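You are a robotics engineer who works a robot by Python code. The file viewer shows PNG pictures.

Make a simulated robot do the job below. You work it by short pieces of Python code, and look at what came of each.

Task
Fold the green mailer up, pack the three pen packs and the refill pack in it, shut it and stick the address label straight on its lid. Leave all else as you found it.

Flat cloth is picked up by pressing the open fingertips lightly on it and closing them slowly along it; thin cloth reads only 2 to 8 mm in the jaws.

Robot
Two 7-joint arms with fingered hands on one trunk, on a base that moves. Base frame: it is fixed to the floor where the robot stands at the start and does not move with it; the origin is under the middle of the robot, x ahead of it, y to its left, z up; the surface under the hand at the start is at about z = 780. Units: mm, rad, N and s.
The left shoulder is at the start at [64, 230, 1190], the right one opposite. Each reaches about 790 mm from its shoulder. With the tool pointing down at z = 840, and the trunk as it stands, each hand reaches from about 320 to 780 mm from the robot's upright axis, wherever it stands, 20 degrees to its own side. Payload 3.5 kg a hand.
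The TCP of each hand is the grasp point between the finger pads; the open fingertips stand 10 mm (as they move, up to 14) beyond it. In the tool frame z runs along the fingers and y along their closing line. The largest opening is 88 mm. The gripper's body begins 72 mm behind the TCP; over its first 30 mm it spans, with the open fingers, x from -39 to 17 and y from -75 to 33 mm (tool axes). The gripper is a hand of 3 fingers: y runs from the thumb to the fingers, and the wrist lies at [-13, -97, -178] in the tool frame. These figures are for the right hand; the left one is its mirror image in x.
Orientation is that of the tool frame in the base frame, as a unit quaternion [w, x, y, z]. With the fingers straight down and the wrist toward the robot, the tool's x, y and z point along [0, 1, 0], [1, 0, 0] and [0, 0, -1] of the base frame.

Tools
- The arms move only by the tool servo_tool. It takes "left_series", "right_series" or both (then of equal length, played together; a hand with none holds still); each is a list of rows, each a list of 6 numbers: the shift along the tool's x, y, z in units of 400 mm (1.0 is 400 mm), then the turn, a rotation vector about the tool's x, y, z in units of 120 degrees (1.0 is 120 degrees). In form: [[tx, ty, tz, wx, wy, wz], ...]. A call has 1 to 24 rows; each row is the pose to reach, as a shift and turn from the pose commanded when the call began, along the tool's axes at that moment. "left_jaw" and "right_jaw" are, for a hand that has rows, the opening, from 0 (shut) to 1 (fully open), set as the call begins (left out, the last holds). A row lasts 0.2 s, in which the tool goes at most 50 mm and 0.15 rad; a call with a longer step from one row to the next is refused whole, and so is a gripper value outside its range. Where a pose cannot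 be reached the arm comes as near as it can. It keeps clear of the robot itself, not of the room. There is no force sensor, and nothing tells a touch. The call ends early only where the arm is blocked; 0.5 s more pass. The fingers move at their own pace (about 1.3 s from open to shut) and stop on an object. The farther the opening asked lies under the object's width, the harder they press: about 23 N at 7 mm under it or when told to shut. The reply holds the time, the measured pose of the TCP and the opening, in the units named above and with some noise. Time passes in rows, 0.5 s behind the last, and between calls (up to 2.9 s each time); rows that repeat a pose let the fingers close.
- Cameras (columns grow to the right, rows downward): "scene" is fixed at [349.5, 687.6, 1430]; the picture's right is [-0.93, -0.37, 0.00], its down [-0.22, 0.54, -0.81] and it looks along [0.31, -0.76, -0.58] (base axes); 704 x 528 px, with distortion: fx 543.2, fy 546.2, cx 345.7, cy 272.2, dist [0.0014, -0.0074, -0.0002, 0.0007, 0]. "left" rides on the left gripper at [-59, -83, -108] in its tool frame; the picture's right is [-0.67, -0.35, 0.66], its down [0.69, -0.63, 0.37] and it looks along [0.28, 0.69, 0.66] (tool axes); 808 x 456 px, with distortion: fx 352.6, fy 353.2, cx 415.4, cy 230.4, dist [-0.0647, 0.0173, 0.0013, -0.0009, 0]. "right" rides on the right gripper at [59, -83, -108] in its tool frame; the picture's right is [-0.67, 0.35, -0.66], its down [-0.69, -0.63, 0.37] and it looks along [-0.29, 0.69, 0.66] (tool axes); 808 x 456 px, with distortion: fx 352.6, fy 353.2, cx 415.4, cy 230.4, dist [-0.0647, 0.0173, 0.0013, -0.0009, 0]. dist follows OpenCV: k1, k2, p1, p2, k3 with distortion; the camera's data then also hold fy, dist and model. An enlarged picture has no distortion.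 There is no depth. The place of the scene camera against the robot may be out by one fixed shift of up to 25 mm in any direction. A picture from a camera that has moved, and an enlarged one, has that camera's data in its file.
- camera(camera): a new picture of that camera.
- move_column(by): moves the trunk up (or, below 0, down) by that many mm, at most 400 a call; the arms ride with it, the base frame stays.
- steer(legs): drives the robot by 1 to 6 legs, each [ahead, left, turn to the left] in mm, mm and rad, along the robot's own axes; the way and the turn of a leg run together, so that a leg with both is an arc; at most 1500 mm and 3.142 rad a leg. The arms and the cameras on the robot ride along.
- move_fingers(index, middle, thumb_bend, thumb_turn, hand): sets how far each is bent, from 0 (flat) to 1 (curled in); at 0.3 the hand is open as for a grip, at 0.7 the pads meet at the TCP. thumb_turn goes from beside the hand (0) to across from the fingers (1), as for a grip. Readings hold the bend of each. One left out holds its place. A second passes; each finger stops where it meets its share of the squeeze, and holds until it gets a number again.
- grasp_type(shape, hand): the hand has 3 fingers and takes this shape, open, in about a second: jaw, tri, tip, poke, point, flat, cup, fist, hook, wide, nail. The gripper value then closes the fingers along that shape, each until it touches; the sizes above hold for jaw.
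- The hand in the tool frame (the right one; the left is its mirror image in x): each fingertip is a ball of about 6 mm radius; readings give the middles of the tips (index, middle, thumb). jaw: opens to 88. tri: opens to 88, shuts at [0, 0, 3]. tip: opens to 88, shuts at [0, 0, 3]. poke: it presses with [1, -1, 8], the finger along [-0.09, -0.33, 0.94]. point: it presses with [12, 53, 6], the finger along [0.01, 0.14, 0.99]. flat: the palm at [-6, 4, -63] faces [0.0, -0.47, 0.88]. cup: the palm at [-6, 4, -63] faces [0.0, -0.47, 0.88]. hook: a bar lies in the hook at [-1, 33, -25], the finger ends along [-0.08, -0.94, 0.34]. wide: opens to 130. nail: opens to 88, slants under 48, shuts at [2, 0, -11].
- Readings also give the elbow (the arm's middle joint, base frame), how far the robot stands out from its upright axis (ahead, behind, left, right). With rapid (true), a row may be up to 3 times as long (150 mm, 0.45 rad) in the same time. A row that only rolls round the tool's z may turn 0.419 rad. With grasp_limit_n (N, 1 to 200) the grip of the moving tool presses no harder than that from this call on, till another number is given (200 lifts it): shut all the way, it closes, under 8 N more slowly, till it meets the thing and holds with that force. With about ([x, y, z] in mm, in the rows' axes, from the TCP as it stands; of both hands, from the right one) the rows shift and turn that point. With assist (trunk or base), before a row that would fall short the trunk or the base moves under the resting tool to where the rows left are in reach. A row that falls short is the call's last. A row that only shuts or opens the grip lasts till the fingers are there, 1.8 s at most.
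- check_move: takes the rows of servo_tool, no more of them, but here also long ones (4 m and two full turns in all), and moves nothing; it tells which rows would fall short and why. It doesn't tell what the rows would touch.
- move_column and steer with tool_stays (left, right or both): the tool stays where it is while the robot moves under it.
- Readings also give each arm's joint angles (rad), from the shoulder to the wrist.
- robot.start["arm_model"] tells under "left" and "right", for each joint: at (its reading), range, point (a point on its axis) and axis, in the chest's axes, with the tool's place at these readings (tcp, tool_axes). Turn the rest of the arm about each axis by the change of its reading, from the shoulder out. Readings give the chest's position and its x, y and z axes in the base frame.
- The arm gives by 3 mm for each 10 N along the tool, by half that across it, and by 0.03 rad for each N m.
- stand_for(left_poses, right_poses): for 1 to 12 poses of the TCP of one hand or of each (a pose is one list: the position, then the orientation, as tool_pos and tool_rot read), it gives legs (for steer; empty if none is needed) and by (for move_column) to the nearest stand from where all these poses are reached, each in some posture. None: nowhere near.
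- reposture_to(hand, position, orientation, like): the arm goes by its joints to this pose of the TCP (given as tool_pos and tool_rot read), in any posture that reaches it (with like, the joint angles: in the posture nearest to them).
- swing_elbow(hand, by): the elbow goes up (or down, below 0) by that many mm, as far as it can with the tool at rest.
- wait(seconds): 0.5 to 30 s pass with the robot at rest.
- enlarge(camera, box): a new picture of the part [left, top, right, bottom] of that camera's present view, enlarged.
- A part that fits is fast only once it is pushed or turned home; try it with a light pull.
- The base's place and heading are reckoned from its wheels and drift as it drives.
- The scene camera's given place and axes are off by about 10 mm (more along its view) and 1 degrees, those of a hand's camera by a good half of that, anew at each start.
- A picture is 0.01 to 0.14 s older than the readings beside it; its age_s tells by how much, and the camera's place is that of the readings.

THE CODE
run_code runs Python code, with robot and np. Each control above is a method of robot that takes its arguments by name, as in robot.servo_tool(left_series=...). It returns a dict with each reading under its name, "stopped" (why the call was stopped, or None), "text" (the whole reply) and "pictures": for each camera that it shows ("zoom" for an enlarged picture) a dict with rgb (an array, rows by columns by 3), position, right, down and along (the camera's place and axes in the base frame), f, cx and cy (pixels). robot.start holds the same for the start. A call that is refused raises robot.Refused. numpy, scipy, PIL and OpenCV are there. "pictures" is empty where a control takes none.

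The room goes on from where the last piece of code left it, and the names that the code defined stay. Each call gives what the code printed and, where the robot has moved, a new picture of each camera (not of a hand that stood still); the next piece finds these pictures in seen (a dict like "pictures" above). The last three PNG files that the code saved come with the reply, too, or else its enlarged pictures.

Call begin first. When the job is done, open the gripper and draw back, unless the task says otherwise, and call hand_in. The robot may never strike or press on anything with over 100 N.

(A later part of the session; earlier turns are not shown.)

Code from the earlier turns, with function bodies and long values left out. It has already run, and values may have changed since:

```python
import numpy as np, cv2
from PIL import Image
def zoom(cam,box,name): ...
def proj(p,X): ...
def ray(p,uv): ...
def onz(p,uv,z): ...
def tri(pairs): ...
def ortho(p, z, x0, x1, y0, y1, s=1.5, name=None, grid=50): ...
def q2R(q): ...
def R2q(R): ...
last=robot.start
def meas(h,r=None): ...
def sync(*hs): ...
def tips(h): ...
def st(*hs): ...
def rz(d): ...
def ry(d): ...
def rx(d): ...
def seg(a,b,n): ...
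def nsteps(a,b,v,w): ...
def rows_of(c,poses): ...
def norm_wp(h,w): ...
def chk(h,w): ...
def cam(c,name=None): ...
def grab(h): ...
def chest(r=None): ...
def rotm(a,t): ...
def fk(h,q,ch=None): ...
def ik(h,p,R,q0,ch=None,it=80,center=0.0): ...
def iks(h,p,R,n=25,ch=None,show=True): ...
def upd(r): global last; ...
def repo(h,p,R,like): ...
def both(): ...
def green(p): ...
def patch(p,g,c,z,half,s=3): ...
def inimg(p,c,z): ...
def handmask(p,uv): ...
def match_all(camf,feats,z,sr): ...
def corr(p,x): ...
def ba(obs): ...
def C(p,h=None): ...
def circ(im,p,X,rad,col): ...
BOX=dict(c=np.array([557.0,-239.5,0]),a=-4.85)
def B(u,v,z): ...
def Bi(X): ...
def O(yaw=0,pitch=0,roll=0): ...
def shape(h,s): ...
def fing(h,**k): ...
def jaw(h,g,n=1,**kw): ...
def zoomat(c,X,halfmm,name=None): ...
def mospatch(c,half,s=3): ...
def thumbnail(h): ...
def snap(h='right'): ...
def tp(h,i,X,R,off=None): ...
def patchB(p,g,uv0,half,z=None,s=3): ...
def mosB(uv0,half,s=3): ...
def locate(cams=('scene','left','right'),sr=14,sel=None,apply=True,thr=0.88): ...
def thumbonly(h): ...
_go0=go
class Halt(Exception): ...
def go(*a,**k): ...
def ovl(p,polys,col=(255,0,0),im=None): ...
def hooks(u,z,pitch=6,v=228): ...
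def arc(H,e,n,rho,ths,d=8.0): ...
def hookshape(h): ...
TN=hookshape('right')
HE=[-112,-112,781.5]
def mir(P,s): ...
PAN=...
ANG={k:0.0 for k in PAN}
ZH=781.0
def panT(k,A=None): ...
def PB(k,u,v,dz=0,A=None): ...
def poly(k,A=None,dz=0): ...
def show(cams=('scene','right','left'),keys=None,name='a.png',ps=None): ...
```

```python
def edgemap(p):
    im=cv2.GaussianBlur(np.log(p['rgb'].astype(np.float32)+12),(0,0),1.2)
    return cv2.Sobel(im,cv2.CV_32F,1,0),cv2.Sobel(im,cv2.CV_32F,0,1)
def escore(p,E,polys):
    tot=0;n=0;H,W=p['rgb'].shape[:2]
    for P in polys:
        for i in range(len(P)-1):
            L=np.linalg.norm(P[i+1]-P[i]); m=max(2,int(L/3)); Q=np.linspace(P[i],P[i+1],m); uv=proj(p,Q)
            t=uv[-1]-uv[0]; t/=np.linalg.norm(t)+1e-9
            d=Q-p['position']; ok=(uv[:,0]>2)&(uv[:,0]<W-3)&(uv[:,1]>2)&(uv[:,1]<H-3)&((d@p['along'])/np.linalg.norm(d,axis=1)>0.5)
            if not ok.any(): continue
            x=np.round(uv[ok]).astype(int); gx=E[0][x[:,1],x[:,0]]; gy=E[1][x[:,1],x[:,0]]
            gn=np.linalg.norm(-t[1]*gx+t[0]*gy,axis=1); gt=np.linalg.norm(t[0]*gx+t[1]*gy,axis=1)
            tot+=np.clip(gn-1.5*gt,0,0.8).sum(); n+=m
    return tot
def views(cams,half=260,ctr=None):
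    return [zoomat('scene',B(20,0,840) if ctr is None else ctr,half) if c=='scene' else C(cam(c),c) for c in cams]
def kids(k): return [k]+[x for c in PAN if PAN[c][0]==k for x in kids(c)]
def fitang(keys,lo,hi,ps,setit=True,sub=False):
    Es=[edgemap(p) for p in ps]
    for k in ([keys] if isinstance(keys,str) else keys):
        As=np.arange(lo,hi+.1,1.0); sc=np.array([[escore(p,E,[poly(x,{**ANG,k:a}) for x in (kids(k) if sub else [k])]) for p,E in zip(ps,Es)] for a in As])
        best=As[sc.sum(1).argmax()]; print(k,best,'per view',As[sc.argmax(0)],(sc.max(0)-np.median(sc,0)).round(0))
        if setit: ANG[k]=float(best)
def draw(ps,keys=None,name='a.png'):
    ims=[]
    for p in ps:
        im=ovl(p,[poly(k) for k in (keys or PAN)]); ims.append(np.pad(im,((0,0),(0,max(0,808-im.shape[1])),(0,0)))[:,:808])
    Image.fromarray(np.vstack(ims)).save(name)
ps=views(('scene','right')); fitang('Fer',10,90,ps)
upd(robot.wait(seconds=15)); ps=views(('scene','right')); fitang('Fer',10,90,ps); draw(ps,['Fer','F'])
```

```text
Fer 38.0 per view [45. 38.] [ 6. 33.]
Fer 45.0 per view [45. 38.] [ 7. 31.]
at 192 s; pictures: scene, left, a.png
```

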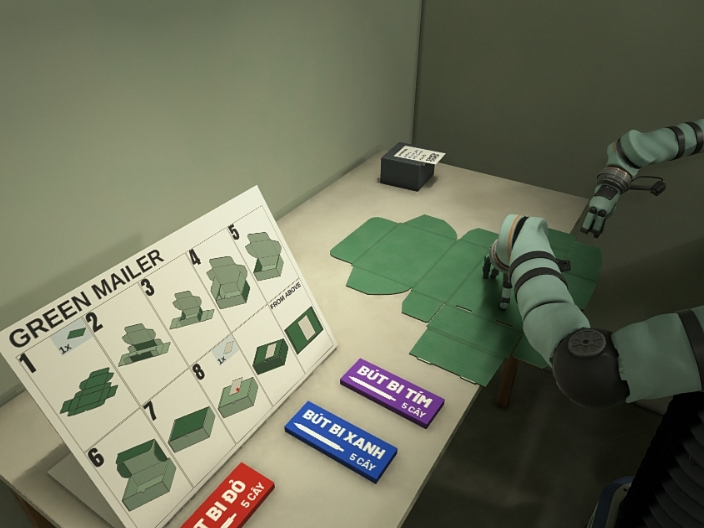

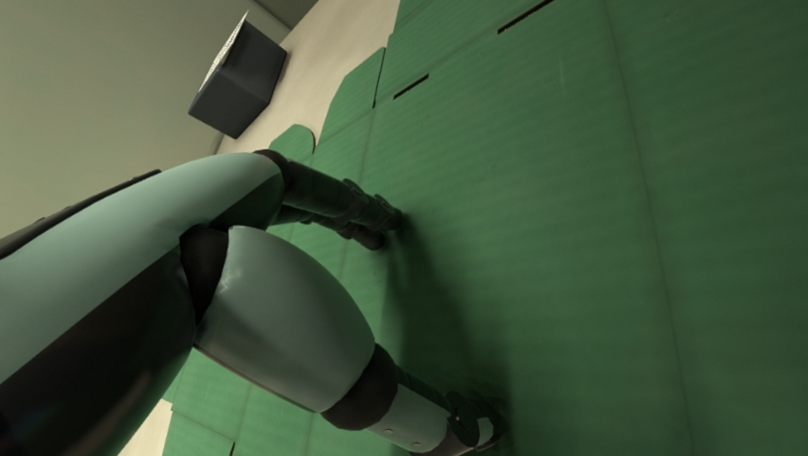

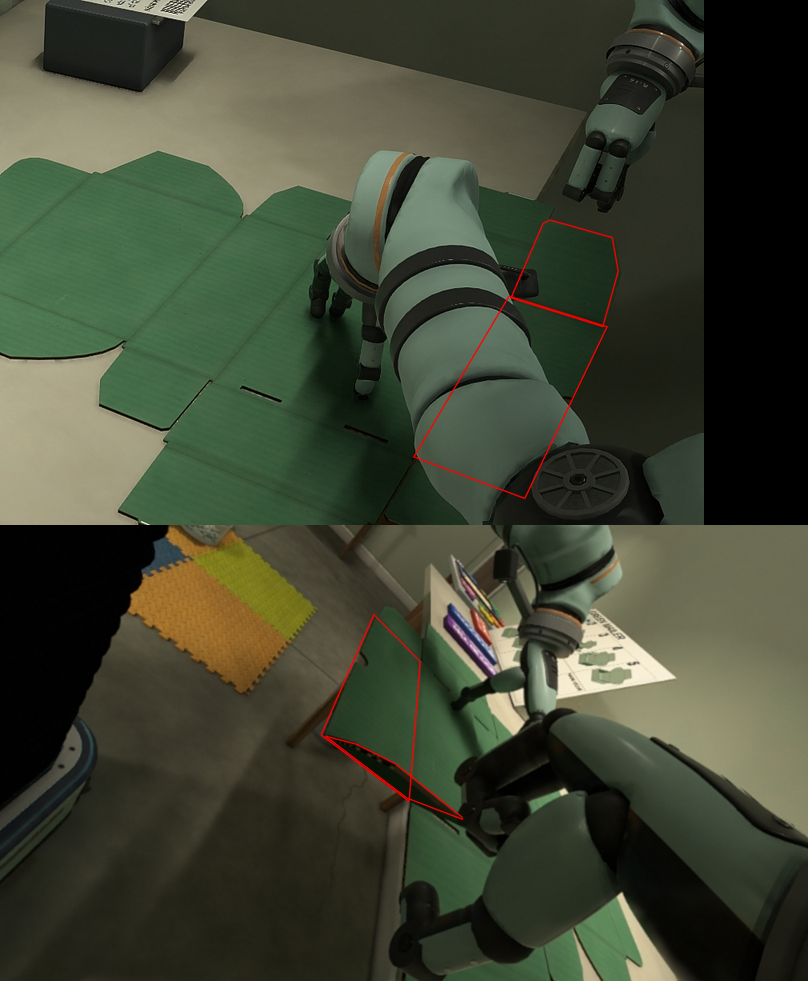

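```python
st('left'); print(last['left_fingertips'])
go(L=(B(5,35,790),None))
def ear_r(ths,rho=57): go(R=[tp('right',2,B(*x),O(88,-15),TN) for x in arc(HE,[0,-1,0],[0,0,1],rho,ths)],hold=1)
go(R=tp('right',2,B(-112,-200,800),O(88,-15),TN))
ear_r(np.arange(20,141,10))
ps=views(('scene','right')); fitang('Fer',110,170,ps); draw(ps,['Fer','F'],'a.png')
ear_r(np.arange(130,50,-10))
go(R=tp('right',2,B(-112,-200,850),O(80,-5),TN))
ps=views(('scene','right')); fitang('Fer',50,120,ps); draw(ps,['Fer','F'],'b.png')
```

```text
left pos [ 422.5 -184.9  791.3] err [ 1.1 -0.   3.3] rerr [-0.9 -0.8 -0.2] gap 78.2 bend [0.3, 0.3, 0.38, 0.97] 
   q [1.117, 0.648, -1.012, 1.609, 1.323, -1.089, 0.414] elbow [274.6, 175.9, 977.6]
[[-5.0, 50.5, 2.5], [8.7, 50.3, 2.6], [-1.0, -46.5, 1.3]]
Fer 140.0 per view [140. 141.] [36. 16.]
Fer 83.0 per view [62. 80.] [ 8. 26.]
at 201 s; pictures: scene, right, left, a.png, b.png
```

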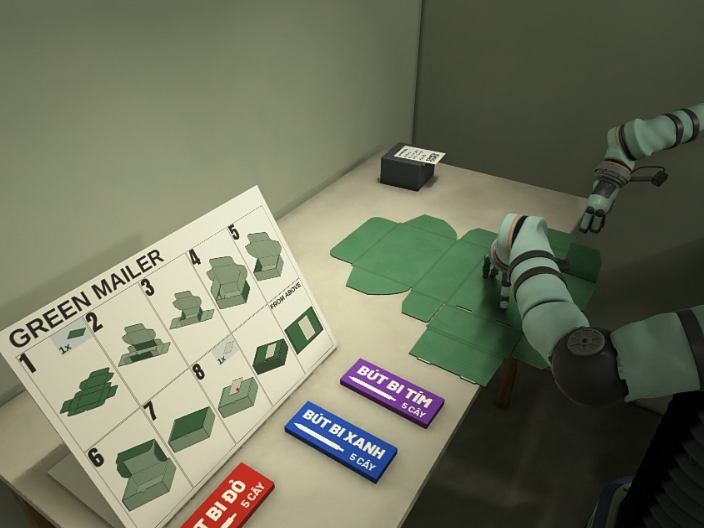

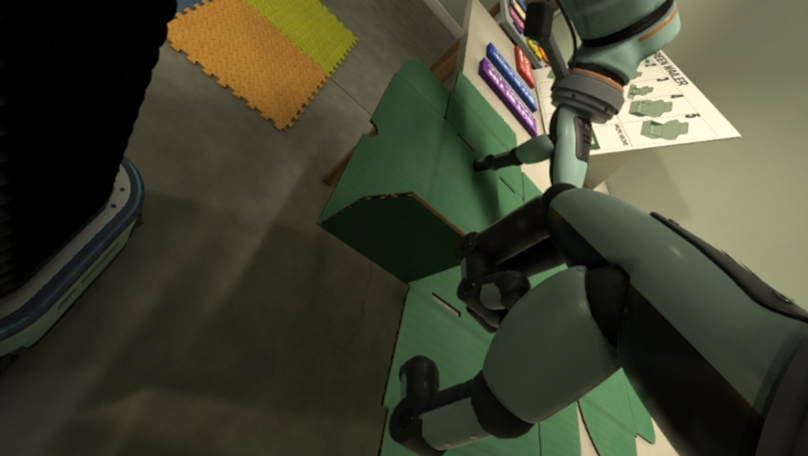

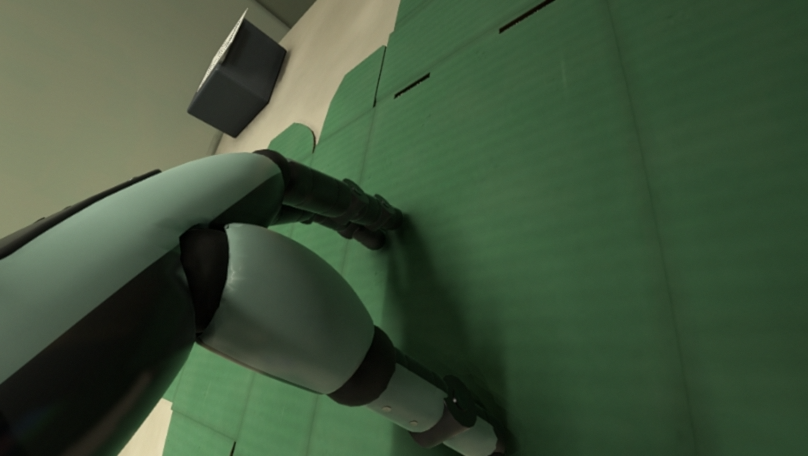

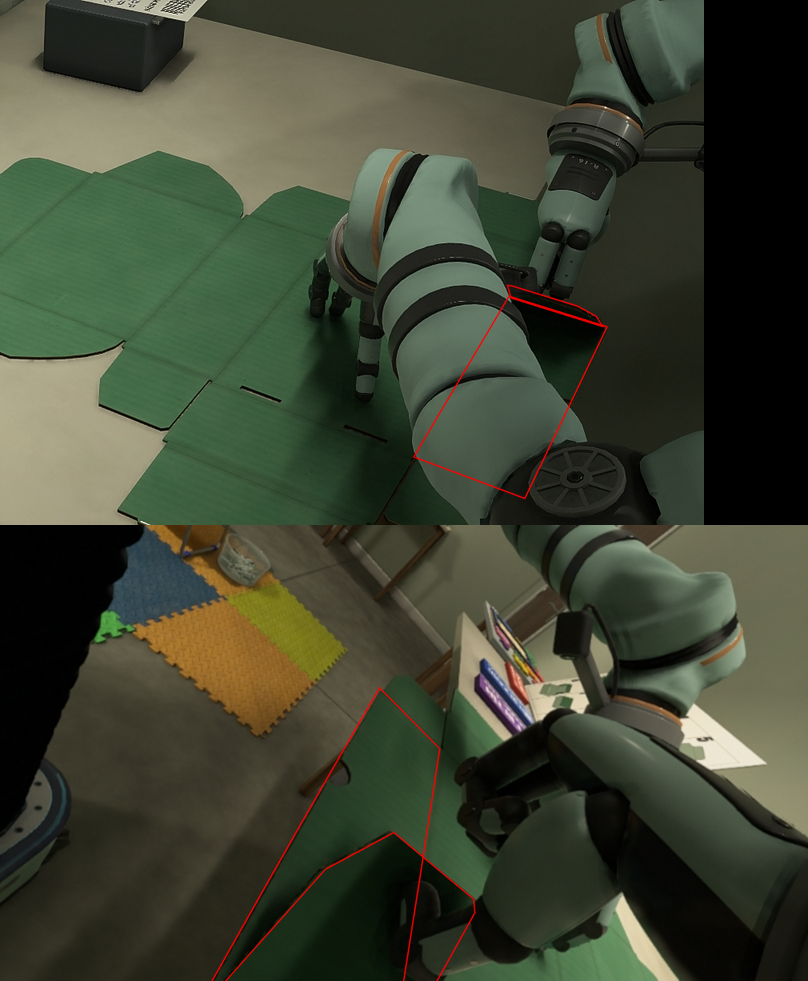

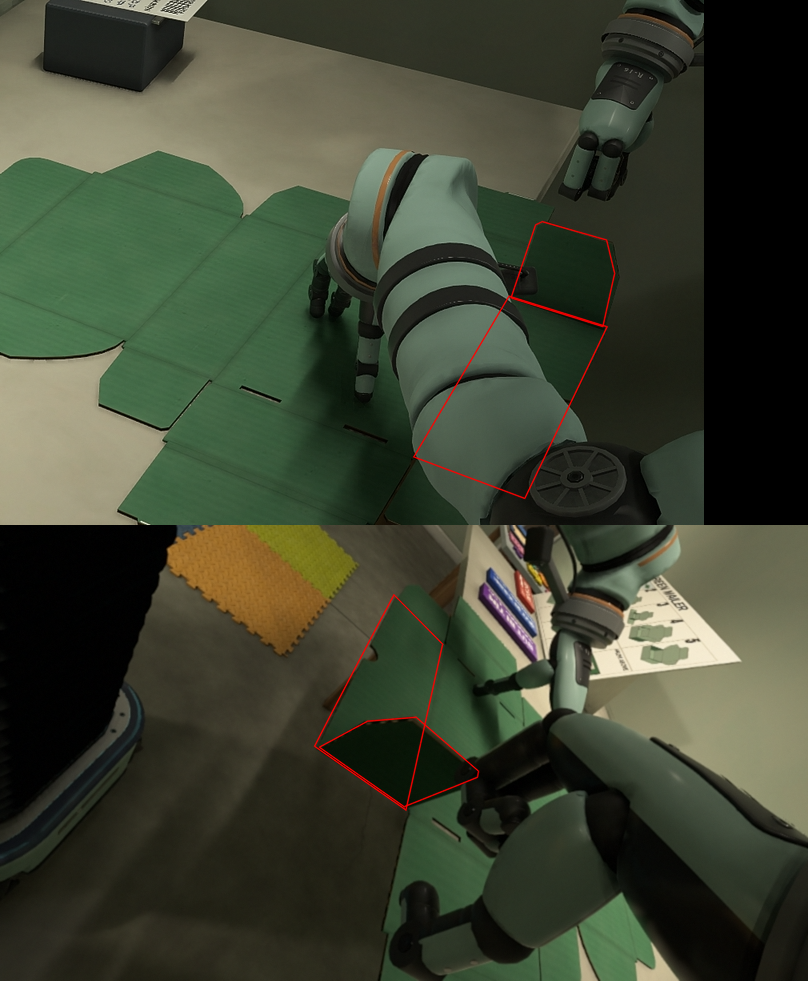

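```python
def setshape(h,s):
    shape(h,s); upd(robot.wait(seconds=1.0)); return np.array(last[h+'_fingertips'][0])
go(R=tp('right',2,B(-112,-170,900),O(45,0),TN))
PK=setshape('right','poke'); print(last['right_fingertips'])
def ear_back(ths,rho=58): go(R=[tp('right',0,B(*x),O(45,0),PK) for x in arc(HE,[0,-1,0],[0,0,1],rho,ths,d=-8)],hold=1)
go(R=tp('right',0,B(-112,-92,880),O(45,0),PK))
ear_back(np.arange(100,-1,-10))
ear_back(np.arange(10,71,10))
go(R=tp('right',0,B(-112,-130,880),O(45,0),PK))
go(R=tp('right',0,B(-90,-200,900),O(60,5),PK))
ps=views(('scene','right')); fitang('Fer',0,90,ps); draw(ps,['Fer','F'],'a.png')
```

```text
[[2.2, -1.2, 2.0], [-8.1, -3.8, -38.2], [5.1, -2.1, -34.6]]
Fer 18.0 per view [18. 18.] [ 8. 25.]
at 213 s; pictures: scene, right, a.png
```

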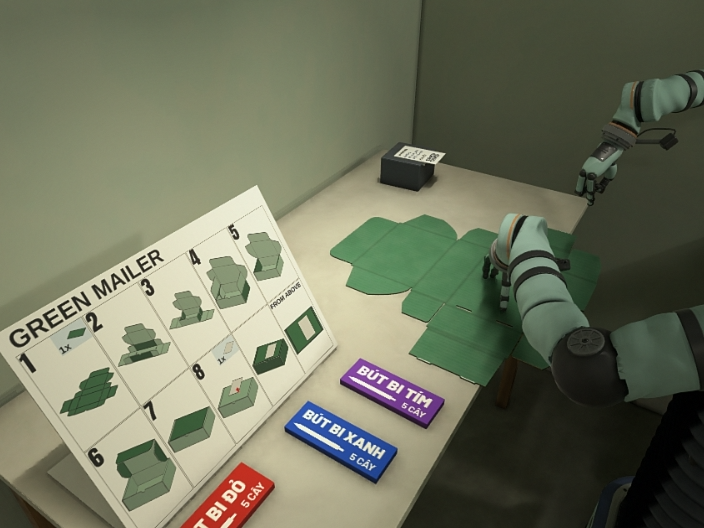

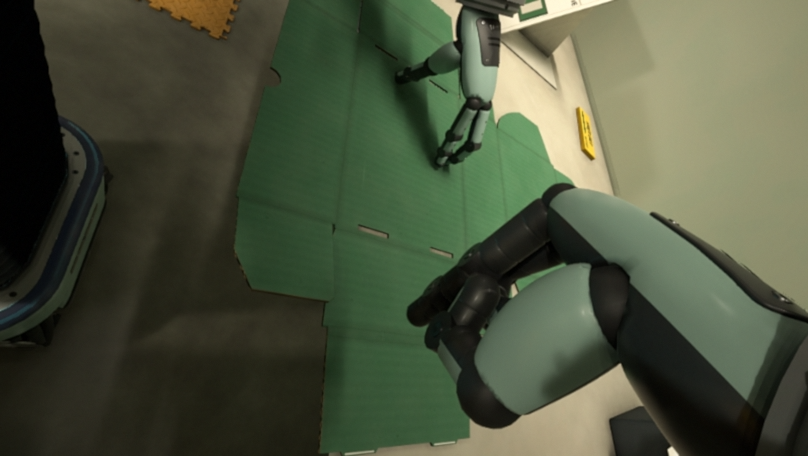

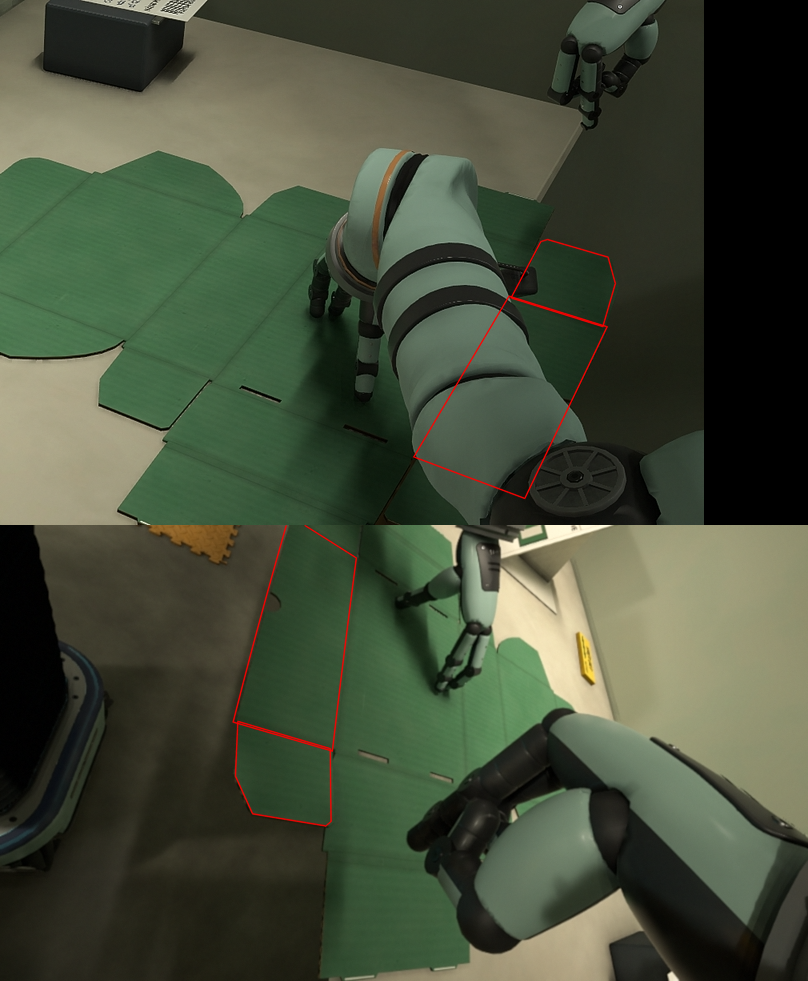

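```python
go(R=tp('right',0,B(-112,-160,840),O(45,0),PK))
ear_back(np.arange(30,-21,-10))
ear_back(np.arange(-10,31,10))
go(R=tp('right',0,B(-90,-200,900),O(60,5),PK))
ps=views(('scene','right')); fitang('F',-10,10,ps); fitang('Fer',-20,30,ps); fitang('Fel',-20,30,ps); draw(ps,['Fer','F','Fel'],'a.png')
go(L=(B(5,35,830),None))
TN=hookshape('right')
go(L=(B(50,105,830),O(-45)))
locate(sel=lambda f:f[0]>-90)
go(L=(B(50,105,789.5),None),v=12)
print(chk('right',[tp('right',2,B(-175,-40,840),O(10,-15),TN),tp('right',2,B(-175,-40,765),O(10,-15),TN)]))
st()
```

```text
F 0.0 per view [-4.  0.] [5. 9.]
Fer -4.0 per view [-4. -9.] [ 9. 16.]
Fel 8.0 per view [ 8. 13.] [6. 5.]
box [ 411.  -217.9  -11.4] n 27 med 1.3 [('s0', 4.4), ('s7', 2.6), ('r15', 3.4), ('r17', 4.2), ('r18', 3.3), ('r23', 4.8)]
every row is in reach
right fingertips at the last pose, as now bent (base frame): [[246.0, -220.0, 807.0], [250.0, -232.0, 798.0], [233.0, -223.0, 764.0]]
left pos [ 480.4 -127.7  791.3] err [-0.4 -2.8  1.8] rerr [-0.4 -0.6 -0. ] gap 85.8 bend [0.3, 0.3, 0.15, 0.98] 
   q [1.107, 0.735, -0.96, 1.506, 1.356, -1.059, 0.396] elbow [272.6, 201.4, 988.0]
right pos [ 285.8 -400.4  901.7] err [ 0.5 -2.9 -0.2] rerr [-0.   0.3 -0.2] gap 29.5 bend [1.0, 0.93, 0.38, 1.0] 
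   q [1.091, 1.471, -0.932, 2.154, 1.89, -1.079, 0.202] elbow [14.4, -648.7, 1116.7]
at 226 s; pictures: scene, right, left, a.png
```

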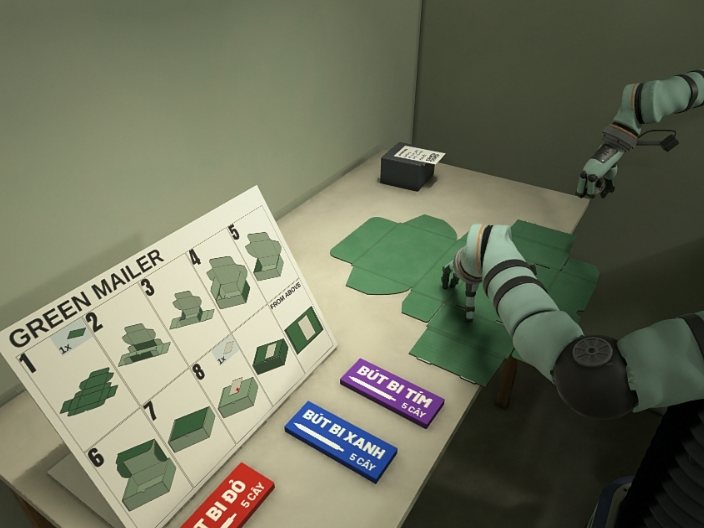

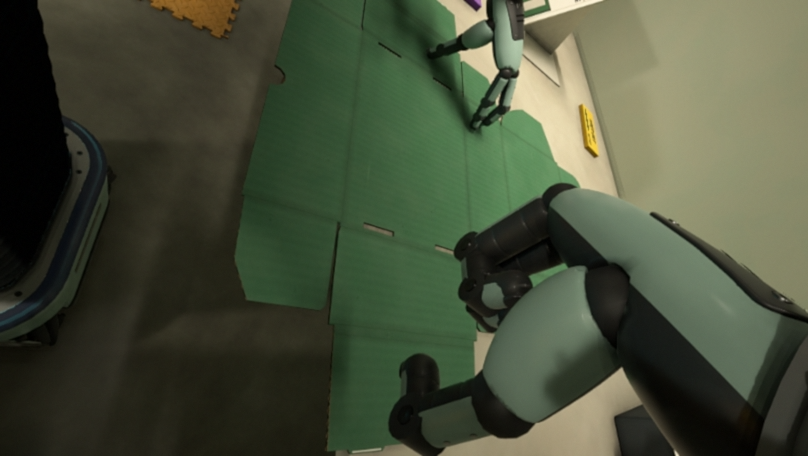

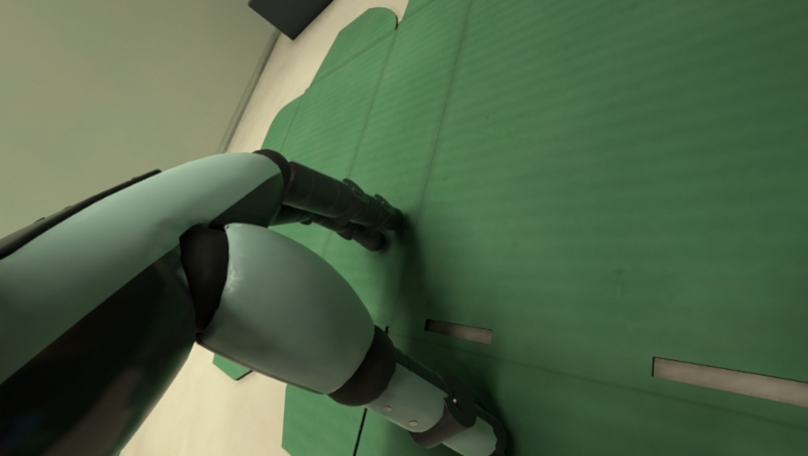

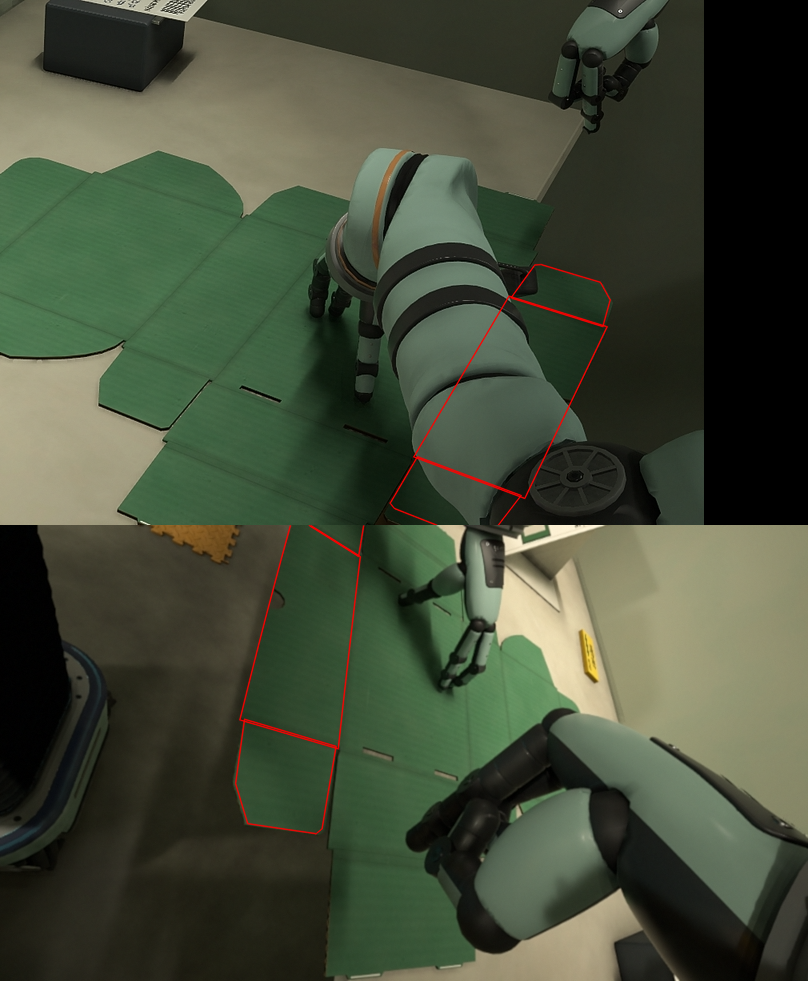

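```python
ANG.update(Fer=-5,Fel=0,F=0)
OF=O(22,-15)
go(R=[tp('right',2,B(-175,-45,850),OF,TN),tp('right',2,B(-175,-45,767),OF,TN)])
go(R=tp('right',2,B(-137,-45,767),OF,TN),v=10)
HF=[-75,-45,781.5]
def fw(ths,rho=62): go(R=[tp('right',2,B(*x),OF,TN) for x in arc(HF,[-1,0,0],[0,0,1],rho,ths)],hold=1)
fw(np.arange(0,91,7.5))
st(); print(last['right_fingertips'],last['left_fingertips'])
ps=views(('scene','left','right')); fitang('F',60,110,ps,sub=True); draw(ps,name='a.png')
```

```text
left pos [ 482.8 -127.1  794.4] err [ 2.  -2.2  4.9] rerr [ 0.1 -0.3  0.1] gap 77.5 bend [0.3, 0.31, 0.38, 0.97] 
   q [1.117, 0.731, -0.962, 1.499, 1.368, -1.073, 0.403] elbow [272.7, 199.6, 988.1]
right pos [ 350.8 -242.4  837.7] err [ 0.5 -0.9 -2.3] rerr [ 0.1 -0.  -0.1] gap 31.4 bend [1.0, 0.93, 0.38, 1.0] 
   q [1.045, 0.817, -1.136, 2.196, 0.7, -1.538, 1.703] elbow [123.8, -553.9, 978.6]
[[4.5, -5.1, -49.4], [-8.1, -2.3, -38.8], [-0.1, -30.6, -11.4]] [[-5.0, 50.5, 2.5], [8.9, 49.2, 2.6], [0.0, -46.8, 1.4]]
F 77.0 per view [77. 60. 60.] [18.  0. 13.]
at 234 s; pictures: scene, right, left, a.png
```

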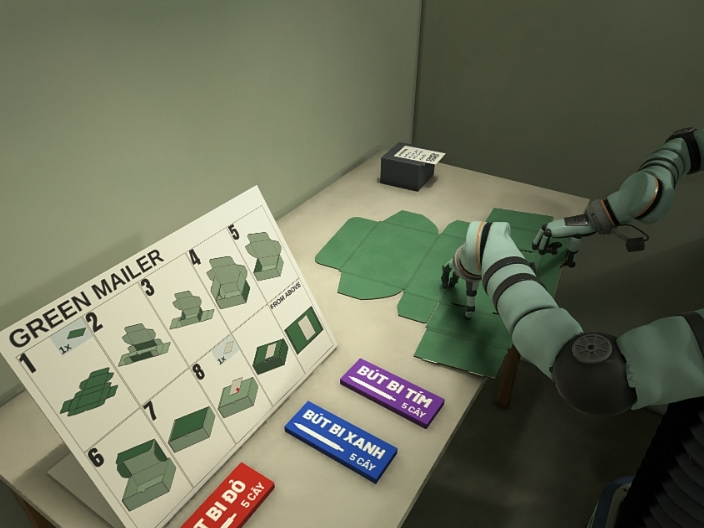

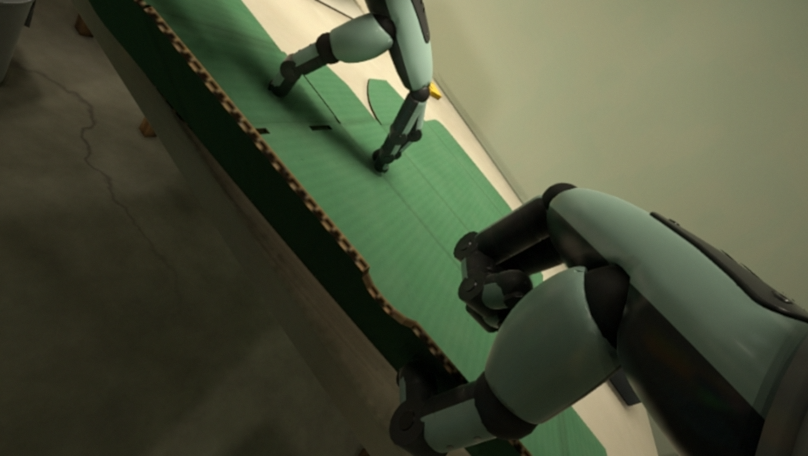

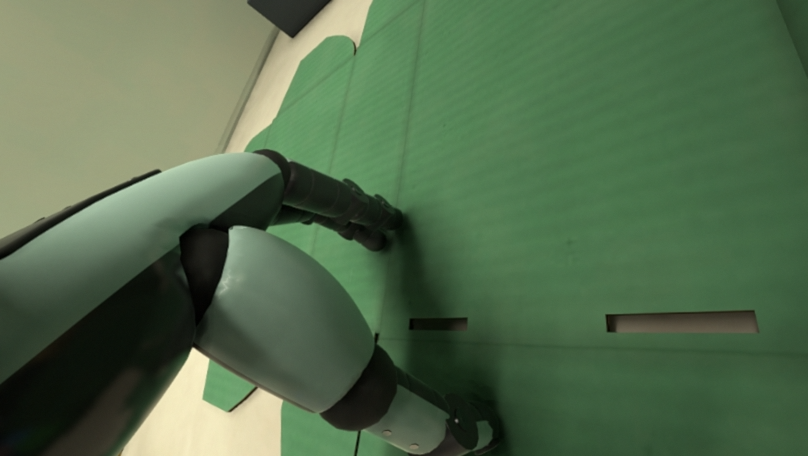

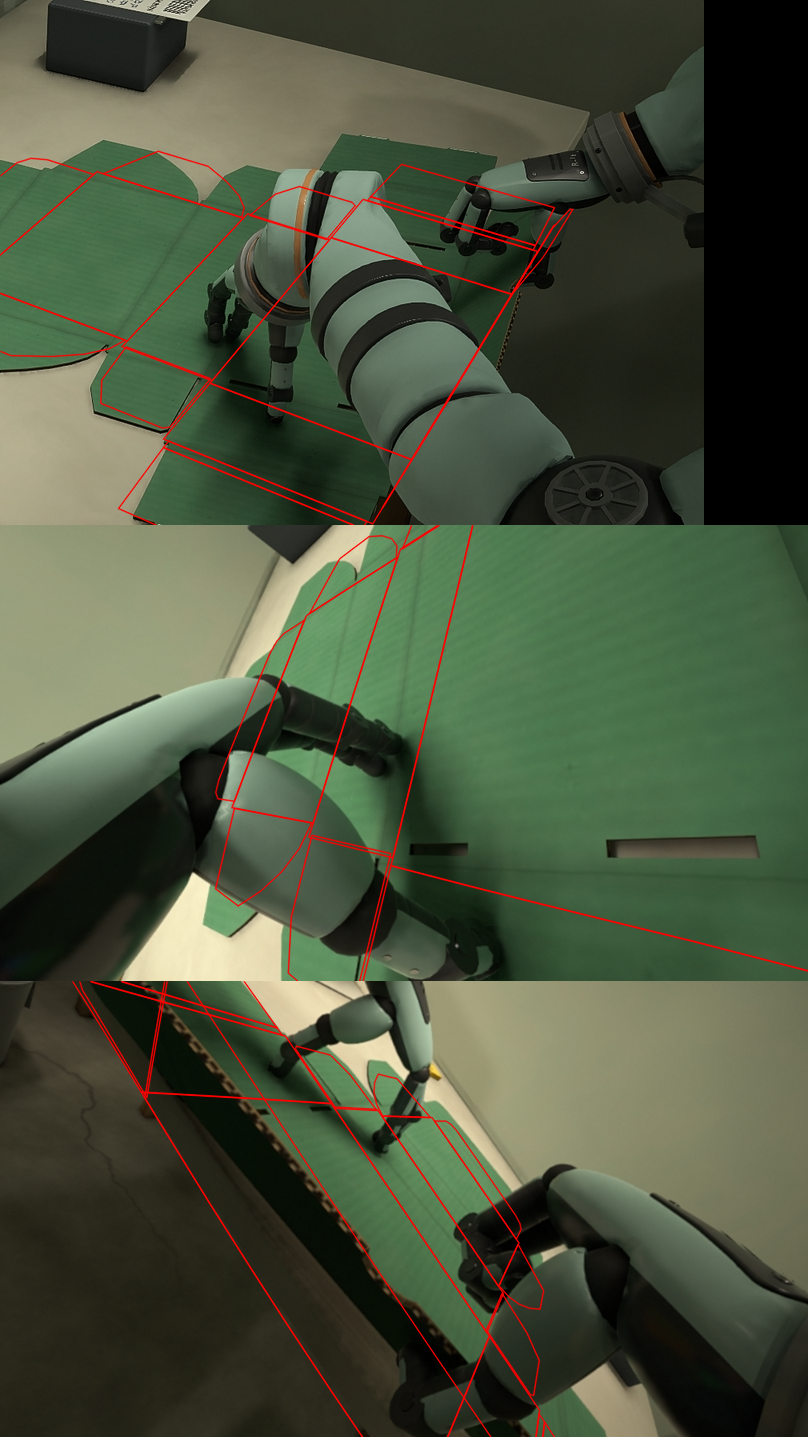

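```python
fw(np.arange(82.5,14,-7.5))
go(R=[tp('right',2,B(-175,-45,800),OF,TN),tp('right',2,B(-175,-80,880),OF,TN)])
go(L=(B(50,105,830),None),v=15)
go(L=(B(-40,190,930),O(-30,10)),R=(B(-60,-190,930),O(30,10)))
BOX.update(c=np.array([428,-222,0.]),a=-4)
locate(sr=25,sel=lambda f:f[0]>-80)
ps=views(('scene','left','right')); fitang('F',0,70,ps,sub=True); draw(ps,name='a.png')
```

```text
STOPPED: right hand out of reach, approached as far as the arm can
, -29.0, -10.8]]
right_joint angles: [0.482, 0.539, -0.728, 2.515, 0.661, -1.937, 1.372]
right_elbow: [9.7, -499.8, 850.5]
right hand out of reach, approached as far as the arm can: row 4 (row 4: joint 4 at its end (1 is at the shoulder); short by 25.0 mm and 0.0 rad)
right joints allow a turn about the tool's z of: [0.873, -5.585]
trunk travel left (down, up): [-188.0, 266.0]
robot x, y, heading: [-115.7, -110.6, -0.171]
stands out: [645.0, 249.0, 444.0, 438.0]
chest position: [-83.7, -114.7, 1109.2]
chest axes: [[0.9674, -0.168, -0.1894], [0.1711, 0.9853, -0.0001], [0.1866, -0.0323, 0.9819]]
Traceback (most recent call last):
  File "code42", line 3, in <module>
    go(R=[tp('right',2,B(-175,-45,800),OF,TN),tp('right',2,B(-175,-80,880),OF,TN)])
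    ~~^^^^^^^^^^^^^^^^^^^^^^^^^^^^^^^^^^^^^^^^^^^^^^^^^^^^^^^^^^^^^^^^^^^^^^^^^^^^^
  File "code31", line 5, in go
    if not _go0(*a,**k): raise Halt('move stopped')
                         ^^^^^^^^^^^^^^^^^^^^^^^^^^
Halt: move stopped
at 240 s; pictures: scene, right, left
```

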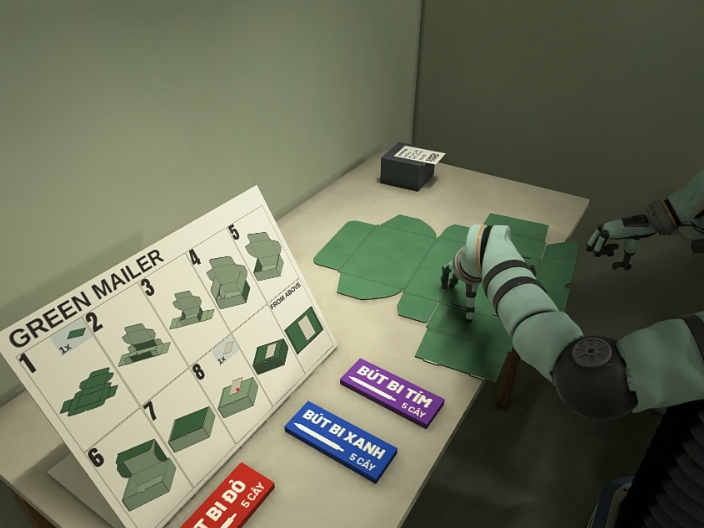

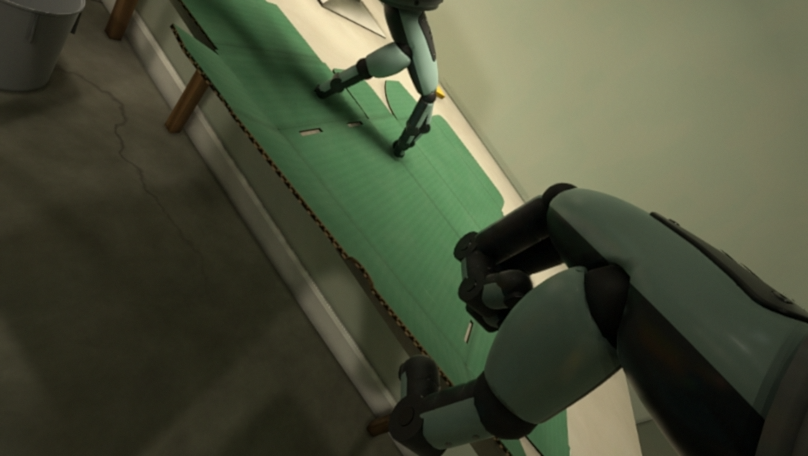

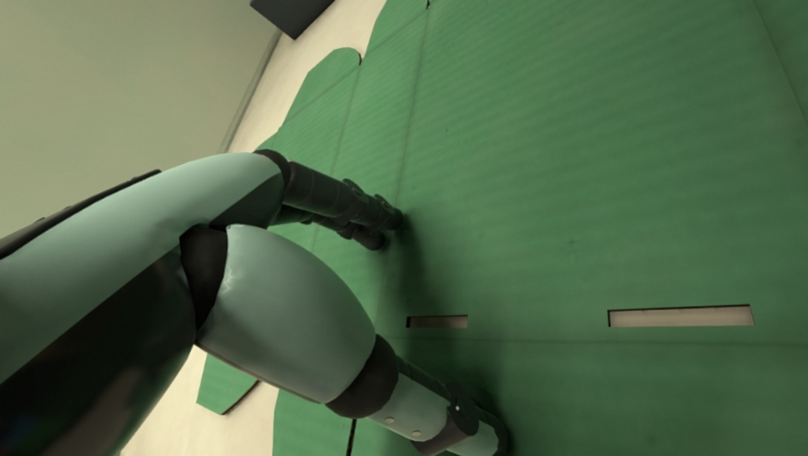

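```python
go(R=[tp('right',2,B(-160,-150,870),O(35,-5),TN)])
go(L=(B(50,105,830),None),v=15)
go(L=(B(-40,190,930),O(-30,10)),R=(B(-60,-190,930),O(30,10)))
st()
def elbow(h,z):
    d=z-last[h+'_elbow'][2]
    if abs(d)>15: upd(robot.swing_elbow(hand=h,by=float(d)))
elbow('right',1120); elbow('left',1120); st()
BOX.update(c=np.array([428,-222,0.]),a=-4)
locate(sr=25,sel=lambda f:f[0]>-80)
ps=views(('scene','left','right')); fitang('F',0,70,ps,sub=True); draw(ps,name='a.png')
```

```text
left pos [407.3 -23.  930.1] err [-2.1  0.8  0.1] rerr [-0.2 -0.2 -0.1] gap 87.8 bend [0.3, 0.3, 0.3, 0.97] 
   q [1.278, 1.197, -0.932, 2.035, 1.731, -1.492, 1.011] elbow [249.7, 292.8, 1098.5]
right pos [ 314.3 -389.5  929.3] err [-0.3  2.8 -0.7] rerr [ 0.3 -0.3 -0.2] gap 29.4 bend [1.0, 0.93, 0.38, 1.0] 
   q [0.778, 0.721, -0.15, 2.149, 1.888, -2.433, 1.285] elbow [80.3, -552.2, 934.0]
left pos [407.4 -23.5 930.1] err [-2.   0.3  0.1] rerr [-0.2 -0.2 -0.1] gap 87.8 bend [0.3, 0.3, 0.3, 0.97] 
   q [1.368, 1.237, -1.047, 2.04, 1.731, -1.407, 1.0] elbow [253.0, 295.9, 1116.7]
right pos [ 311.5 -388.6  930.4] err [-3.1  3.7  0.4] rerr [ 0.1 -0.2  0.2] gap 29.4 bend [1.0, 0.93, 0.38, 1.0] 
   q [1.257, 1.361, -0.951, 2.176, 1.731, -1.417, 1.059] elbow [56.0, -631.1, 1120.3]
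box [ 436.5 -229.4   -3.1] n 32 med 1.7 [('s0', 4.0), ('l15', 3.3), ('l17', 4.8), ('l18', 5.0), ('l24', 5.3)]
F 26.0 per view [23. 24. 26.] [41. 31. 54.]
at 246 s; pictures: scene, right, left, a.png
```

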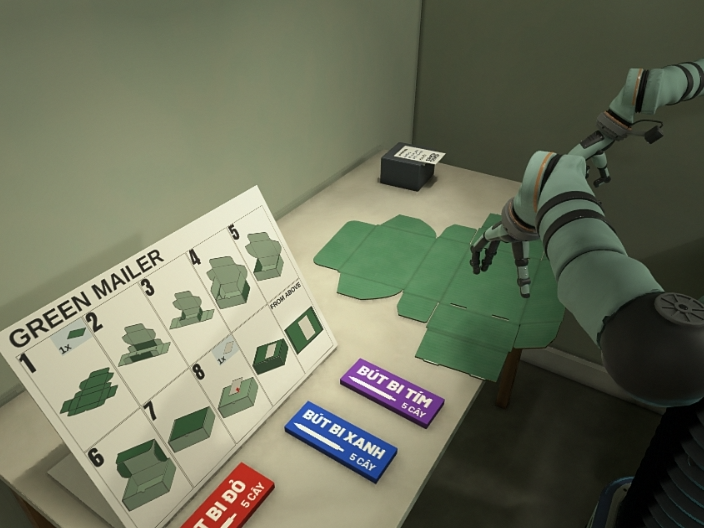

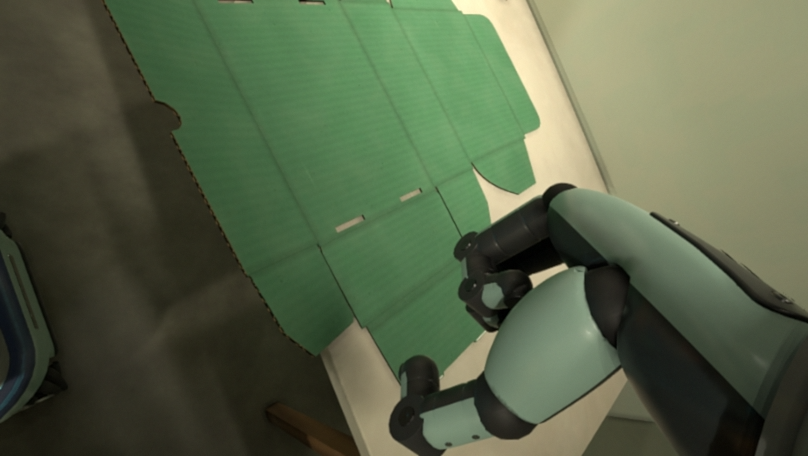

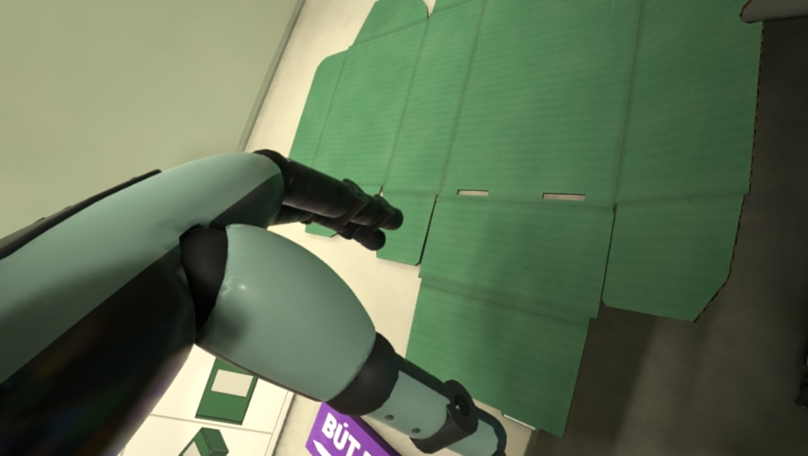

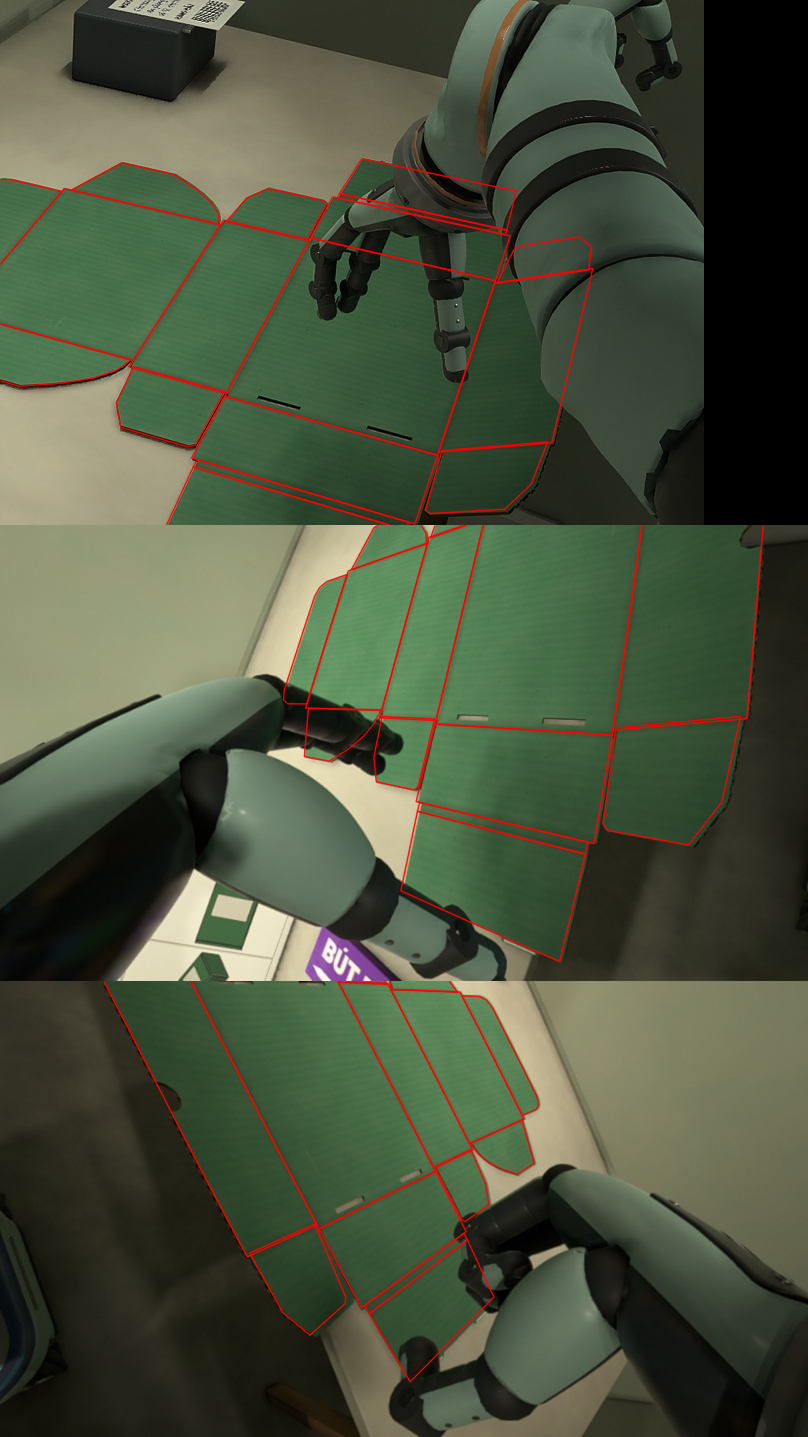

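```python
upd(robot.steer(legs=[[70,0,0]])); sync()
PT=setshape('right','point'); print(last['right_fingertips'])
locate(sel=lambda f:-80<f[0]<90)
def HOLD(h,u,v,yaw,z=786.5,pitch=0):
    k='L' if h=='left' else 'R'
    go(**{k:(B(u,v,850),O(yaw,pitch))}); go(**{k:(B(u,v,797),None)},v=25); go(**{k:(B(u,v,z),None)},v=5)
go(R=tp('right',0,B(-165,-30,880),O(45,-25),PT))
HOLD('left',12,30,-90)
HF=[-75,30,781.5]
def fw(ths,rho=62): go(R=[tp('right',0,B(*x),O(45,-35+25*max(0,t-80)/70),PT) for x,t in zip(arc(HF,[-1,0,0],[0,0,1],rho,ths),ths)],hold=1)
go(R=[tp('right',0,B(-165,10,830),O(45,-35),PT),tp('right',0,B(-160,20,795),O(45,-35),PT)])
st()
fw(np.arange(20,61,8)); st(); print(last['right_fingertips'],last['left_fingertips'])
locate(('scene',),sel=lambda f:f[0]>-80)
ps=views(('scene','left','right')); fitang('F',30,90,ps,sub=True); draw(ps,name='a.png')
```

```text
[[10.7, 53.7, 0.2], [-7.8, -5.9, -47.4], [14.9, 26.7, -22.2]]
box [ 436.2 -229.4   -3. ] n 12 med 0.9 [('s0', 3.0)]
STOPPED: right hand out of reach, approached as far as the arm can
14.9, 26.7, -22.2]]
right_joint angles: [0.682, 1.353, -0.586, 2.512, 1.276, -1.162, 0.988]
right_elbow: [56.6, -659.9, 1049.6]
right hand out of reach, approached as far as the arm can: row 3 (row 3: joint 4 at its end (1 is at the shoulder); short by 5.0 mm and 0.017 rad)
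right joints allow a turn about the tool's z of: [0.0, -4.887]
trunk travel left (down, up): [-187.0, 268.0]
robot x, y, heading: [-43.1, -121.7, -0.168]
stands out: [565.0, 252.0, 523.0, 578.0]
chest position: [-14.2, -126.4, 1108.4]
chest axes: [[0.9673, -0.168, -0.19], [0.1712, 0.9852, 0.0003], [0.1872, -0.0328, 0.9818]]
Traceback (most recent call last):
  File "code44", line 8, in <module>
    go(R=tp('right',0,B(-165,-30,880),O(45,-25),PT))
    ~~^^^^^^^^^^^^^^^^^^^^^^^^^^^^^^^^^^^^^^^^^^^^^^
  File "code31", line 5, in go
    if not _go0(*a,**k): raise Halt('move stopped')
                         ^^^^^^^^^^^^^^^^^^^^^^^^^^
Halt: move stopped
at 252 s; pictures: scene, right, left
```

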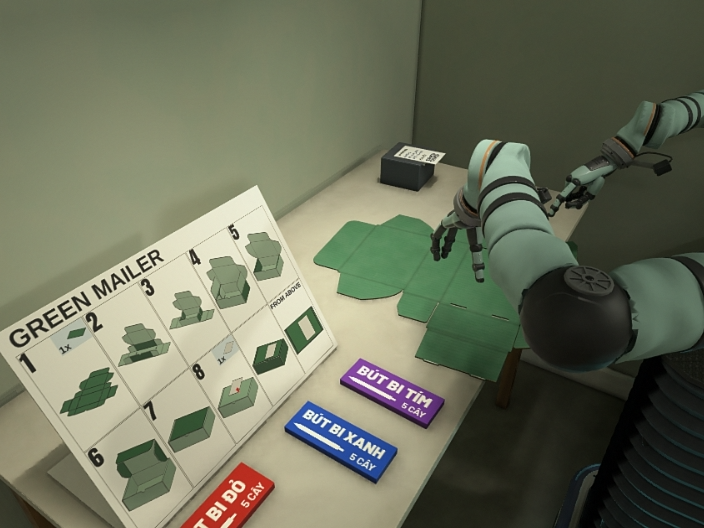

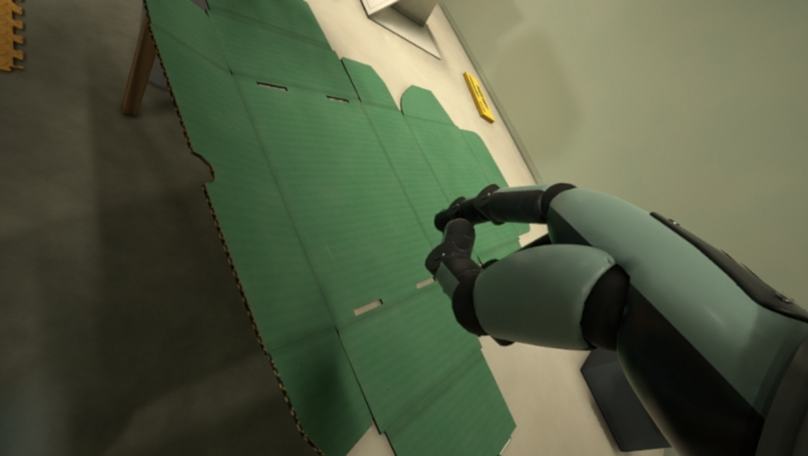

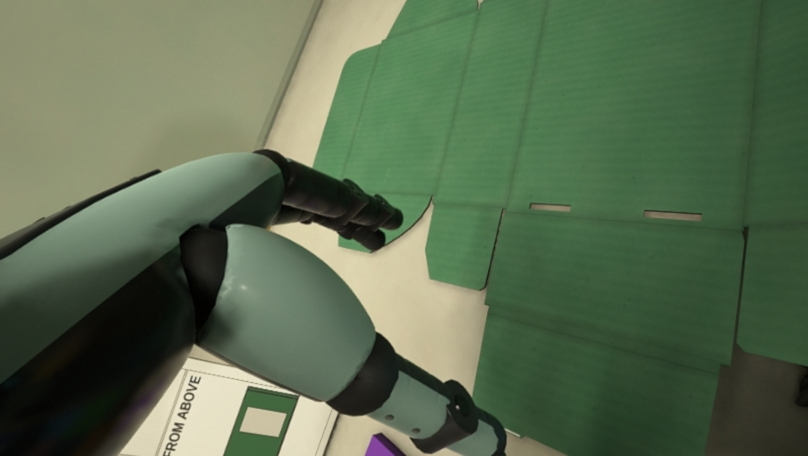

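```python
for q4 in (0.2,0.6,2.3,2.513):
    q=np.array(last['right_joint angles']); q[3]=q4; x,Rx,P,A=fk('right',q); print(q4,np.linalg.norm(P[5]-P[1]))
def wd(h,poses):
    x,Rx,P,A=fk(h,last[h+'_joint angles']); off=np.array([-13 if h=='right' else 13,-97,-178])
    return [int(np.linalg.norm(p+R.apply(off)-P[1])) for p,R in poses]
def go(L=None,R=None,pre=True,**k):
    if pre:
        for h,w in (('left',L),('right',R)):
            if w is None: continue
            w=norm_wp(h,w)
            if len(w)>24: w=[w[i] for i in np.linspace(0,len(w)-1,24).round().astype(int)]
            t=chk(h,w)
            if not t.startswith('every row'):
                print(t.split('\n')[0][:400],wd(h,w)); raise Halt('not reachable, nothing moved')
    if not _go0(L=L,R=R,**k): raise Halt('move stopped')
    return True
upd(robot.move_column(by=60)); sync(); print(last['chest position'],last['chest axes'])
HF=[-75,30,781.5]
def fwp(ths,rho=62): return [tp('right',0,B(*x),O(45,-30+20*max(0,t-80)/70),PT) for x,t in zip(arc(HF,[-1,0,0],[0,0,1],rho,ths),ths)]
print(wd('right',[tp('right',0,B(-160,10,830),O(45,-30),PT)]+fwp([20,60,90,120,150])), wd('left',[(B(12,30,786),O(-90))]))
```

```text
0.2 589.9166218226142
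0.6 577.9292436627532
2.3 292.7974299060042
2.513 236.79438598959476
[-36.4, -121.1, 1172.3] [[0.9785, -0.1699, -0.1169], [0.1711, 0.9853, 0.0003], [0.1151, -0.0203, 0.9931]]
[306, 349, 332, 337, 352, 381] [505]
at 254 s; pictures: scene, right, left
```

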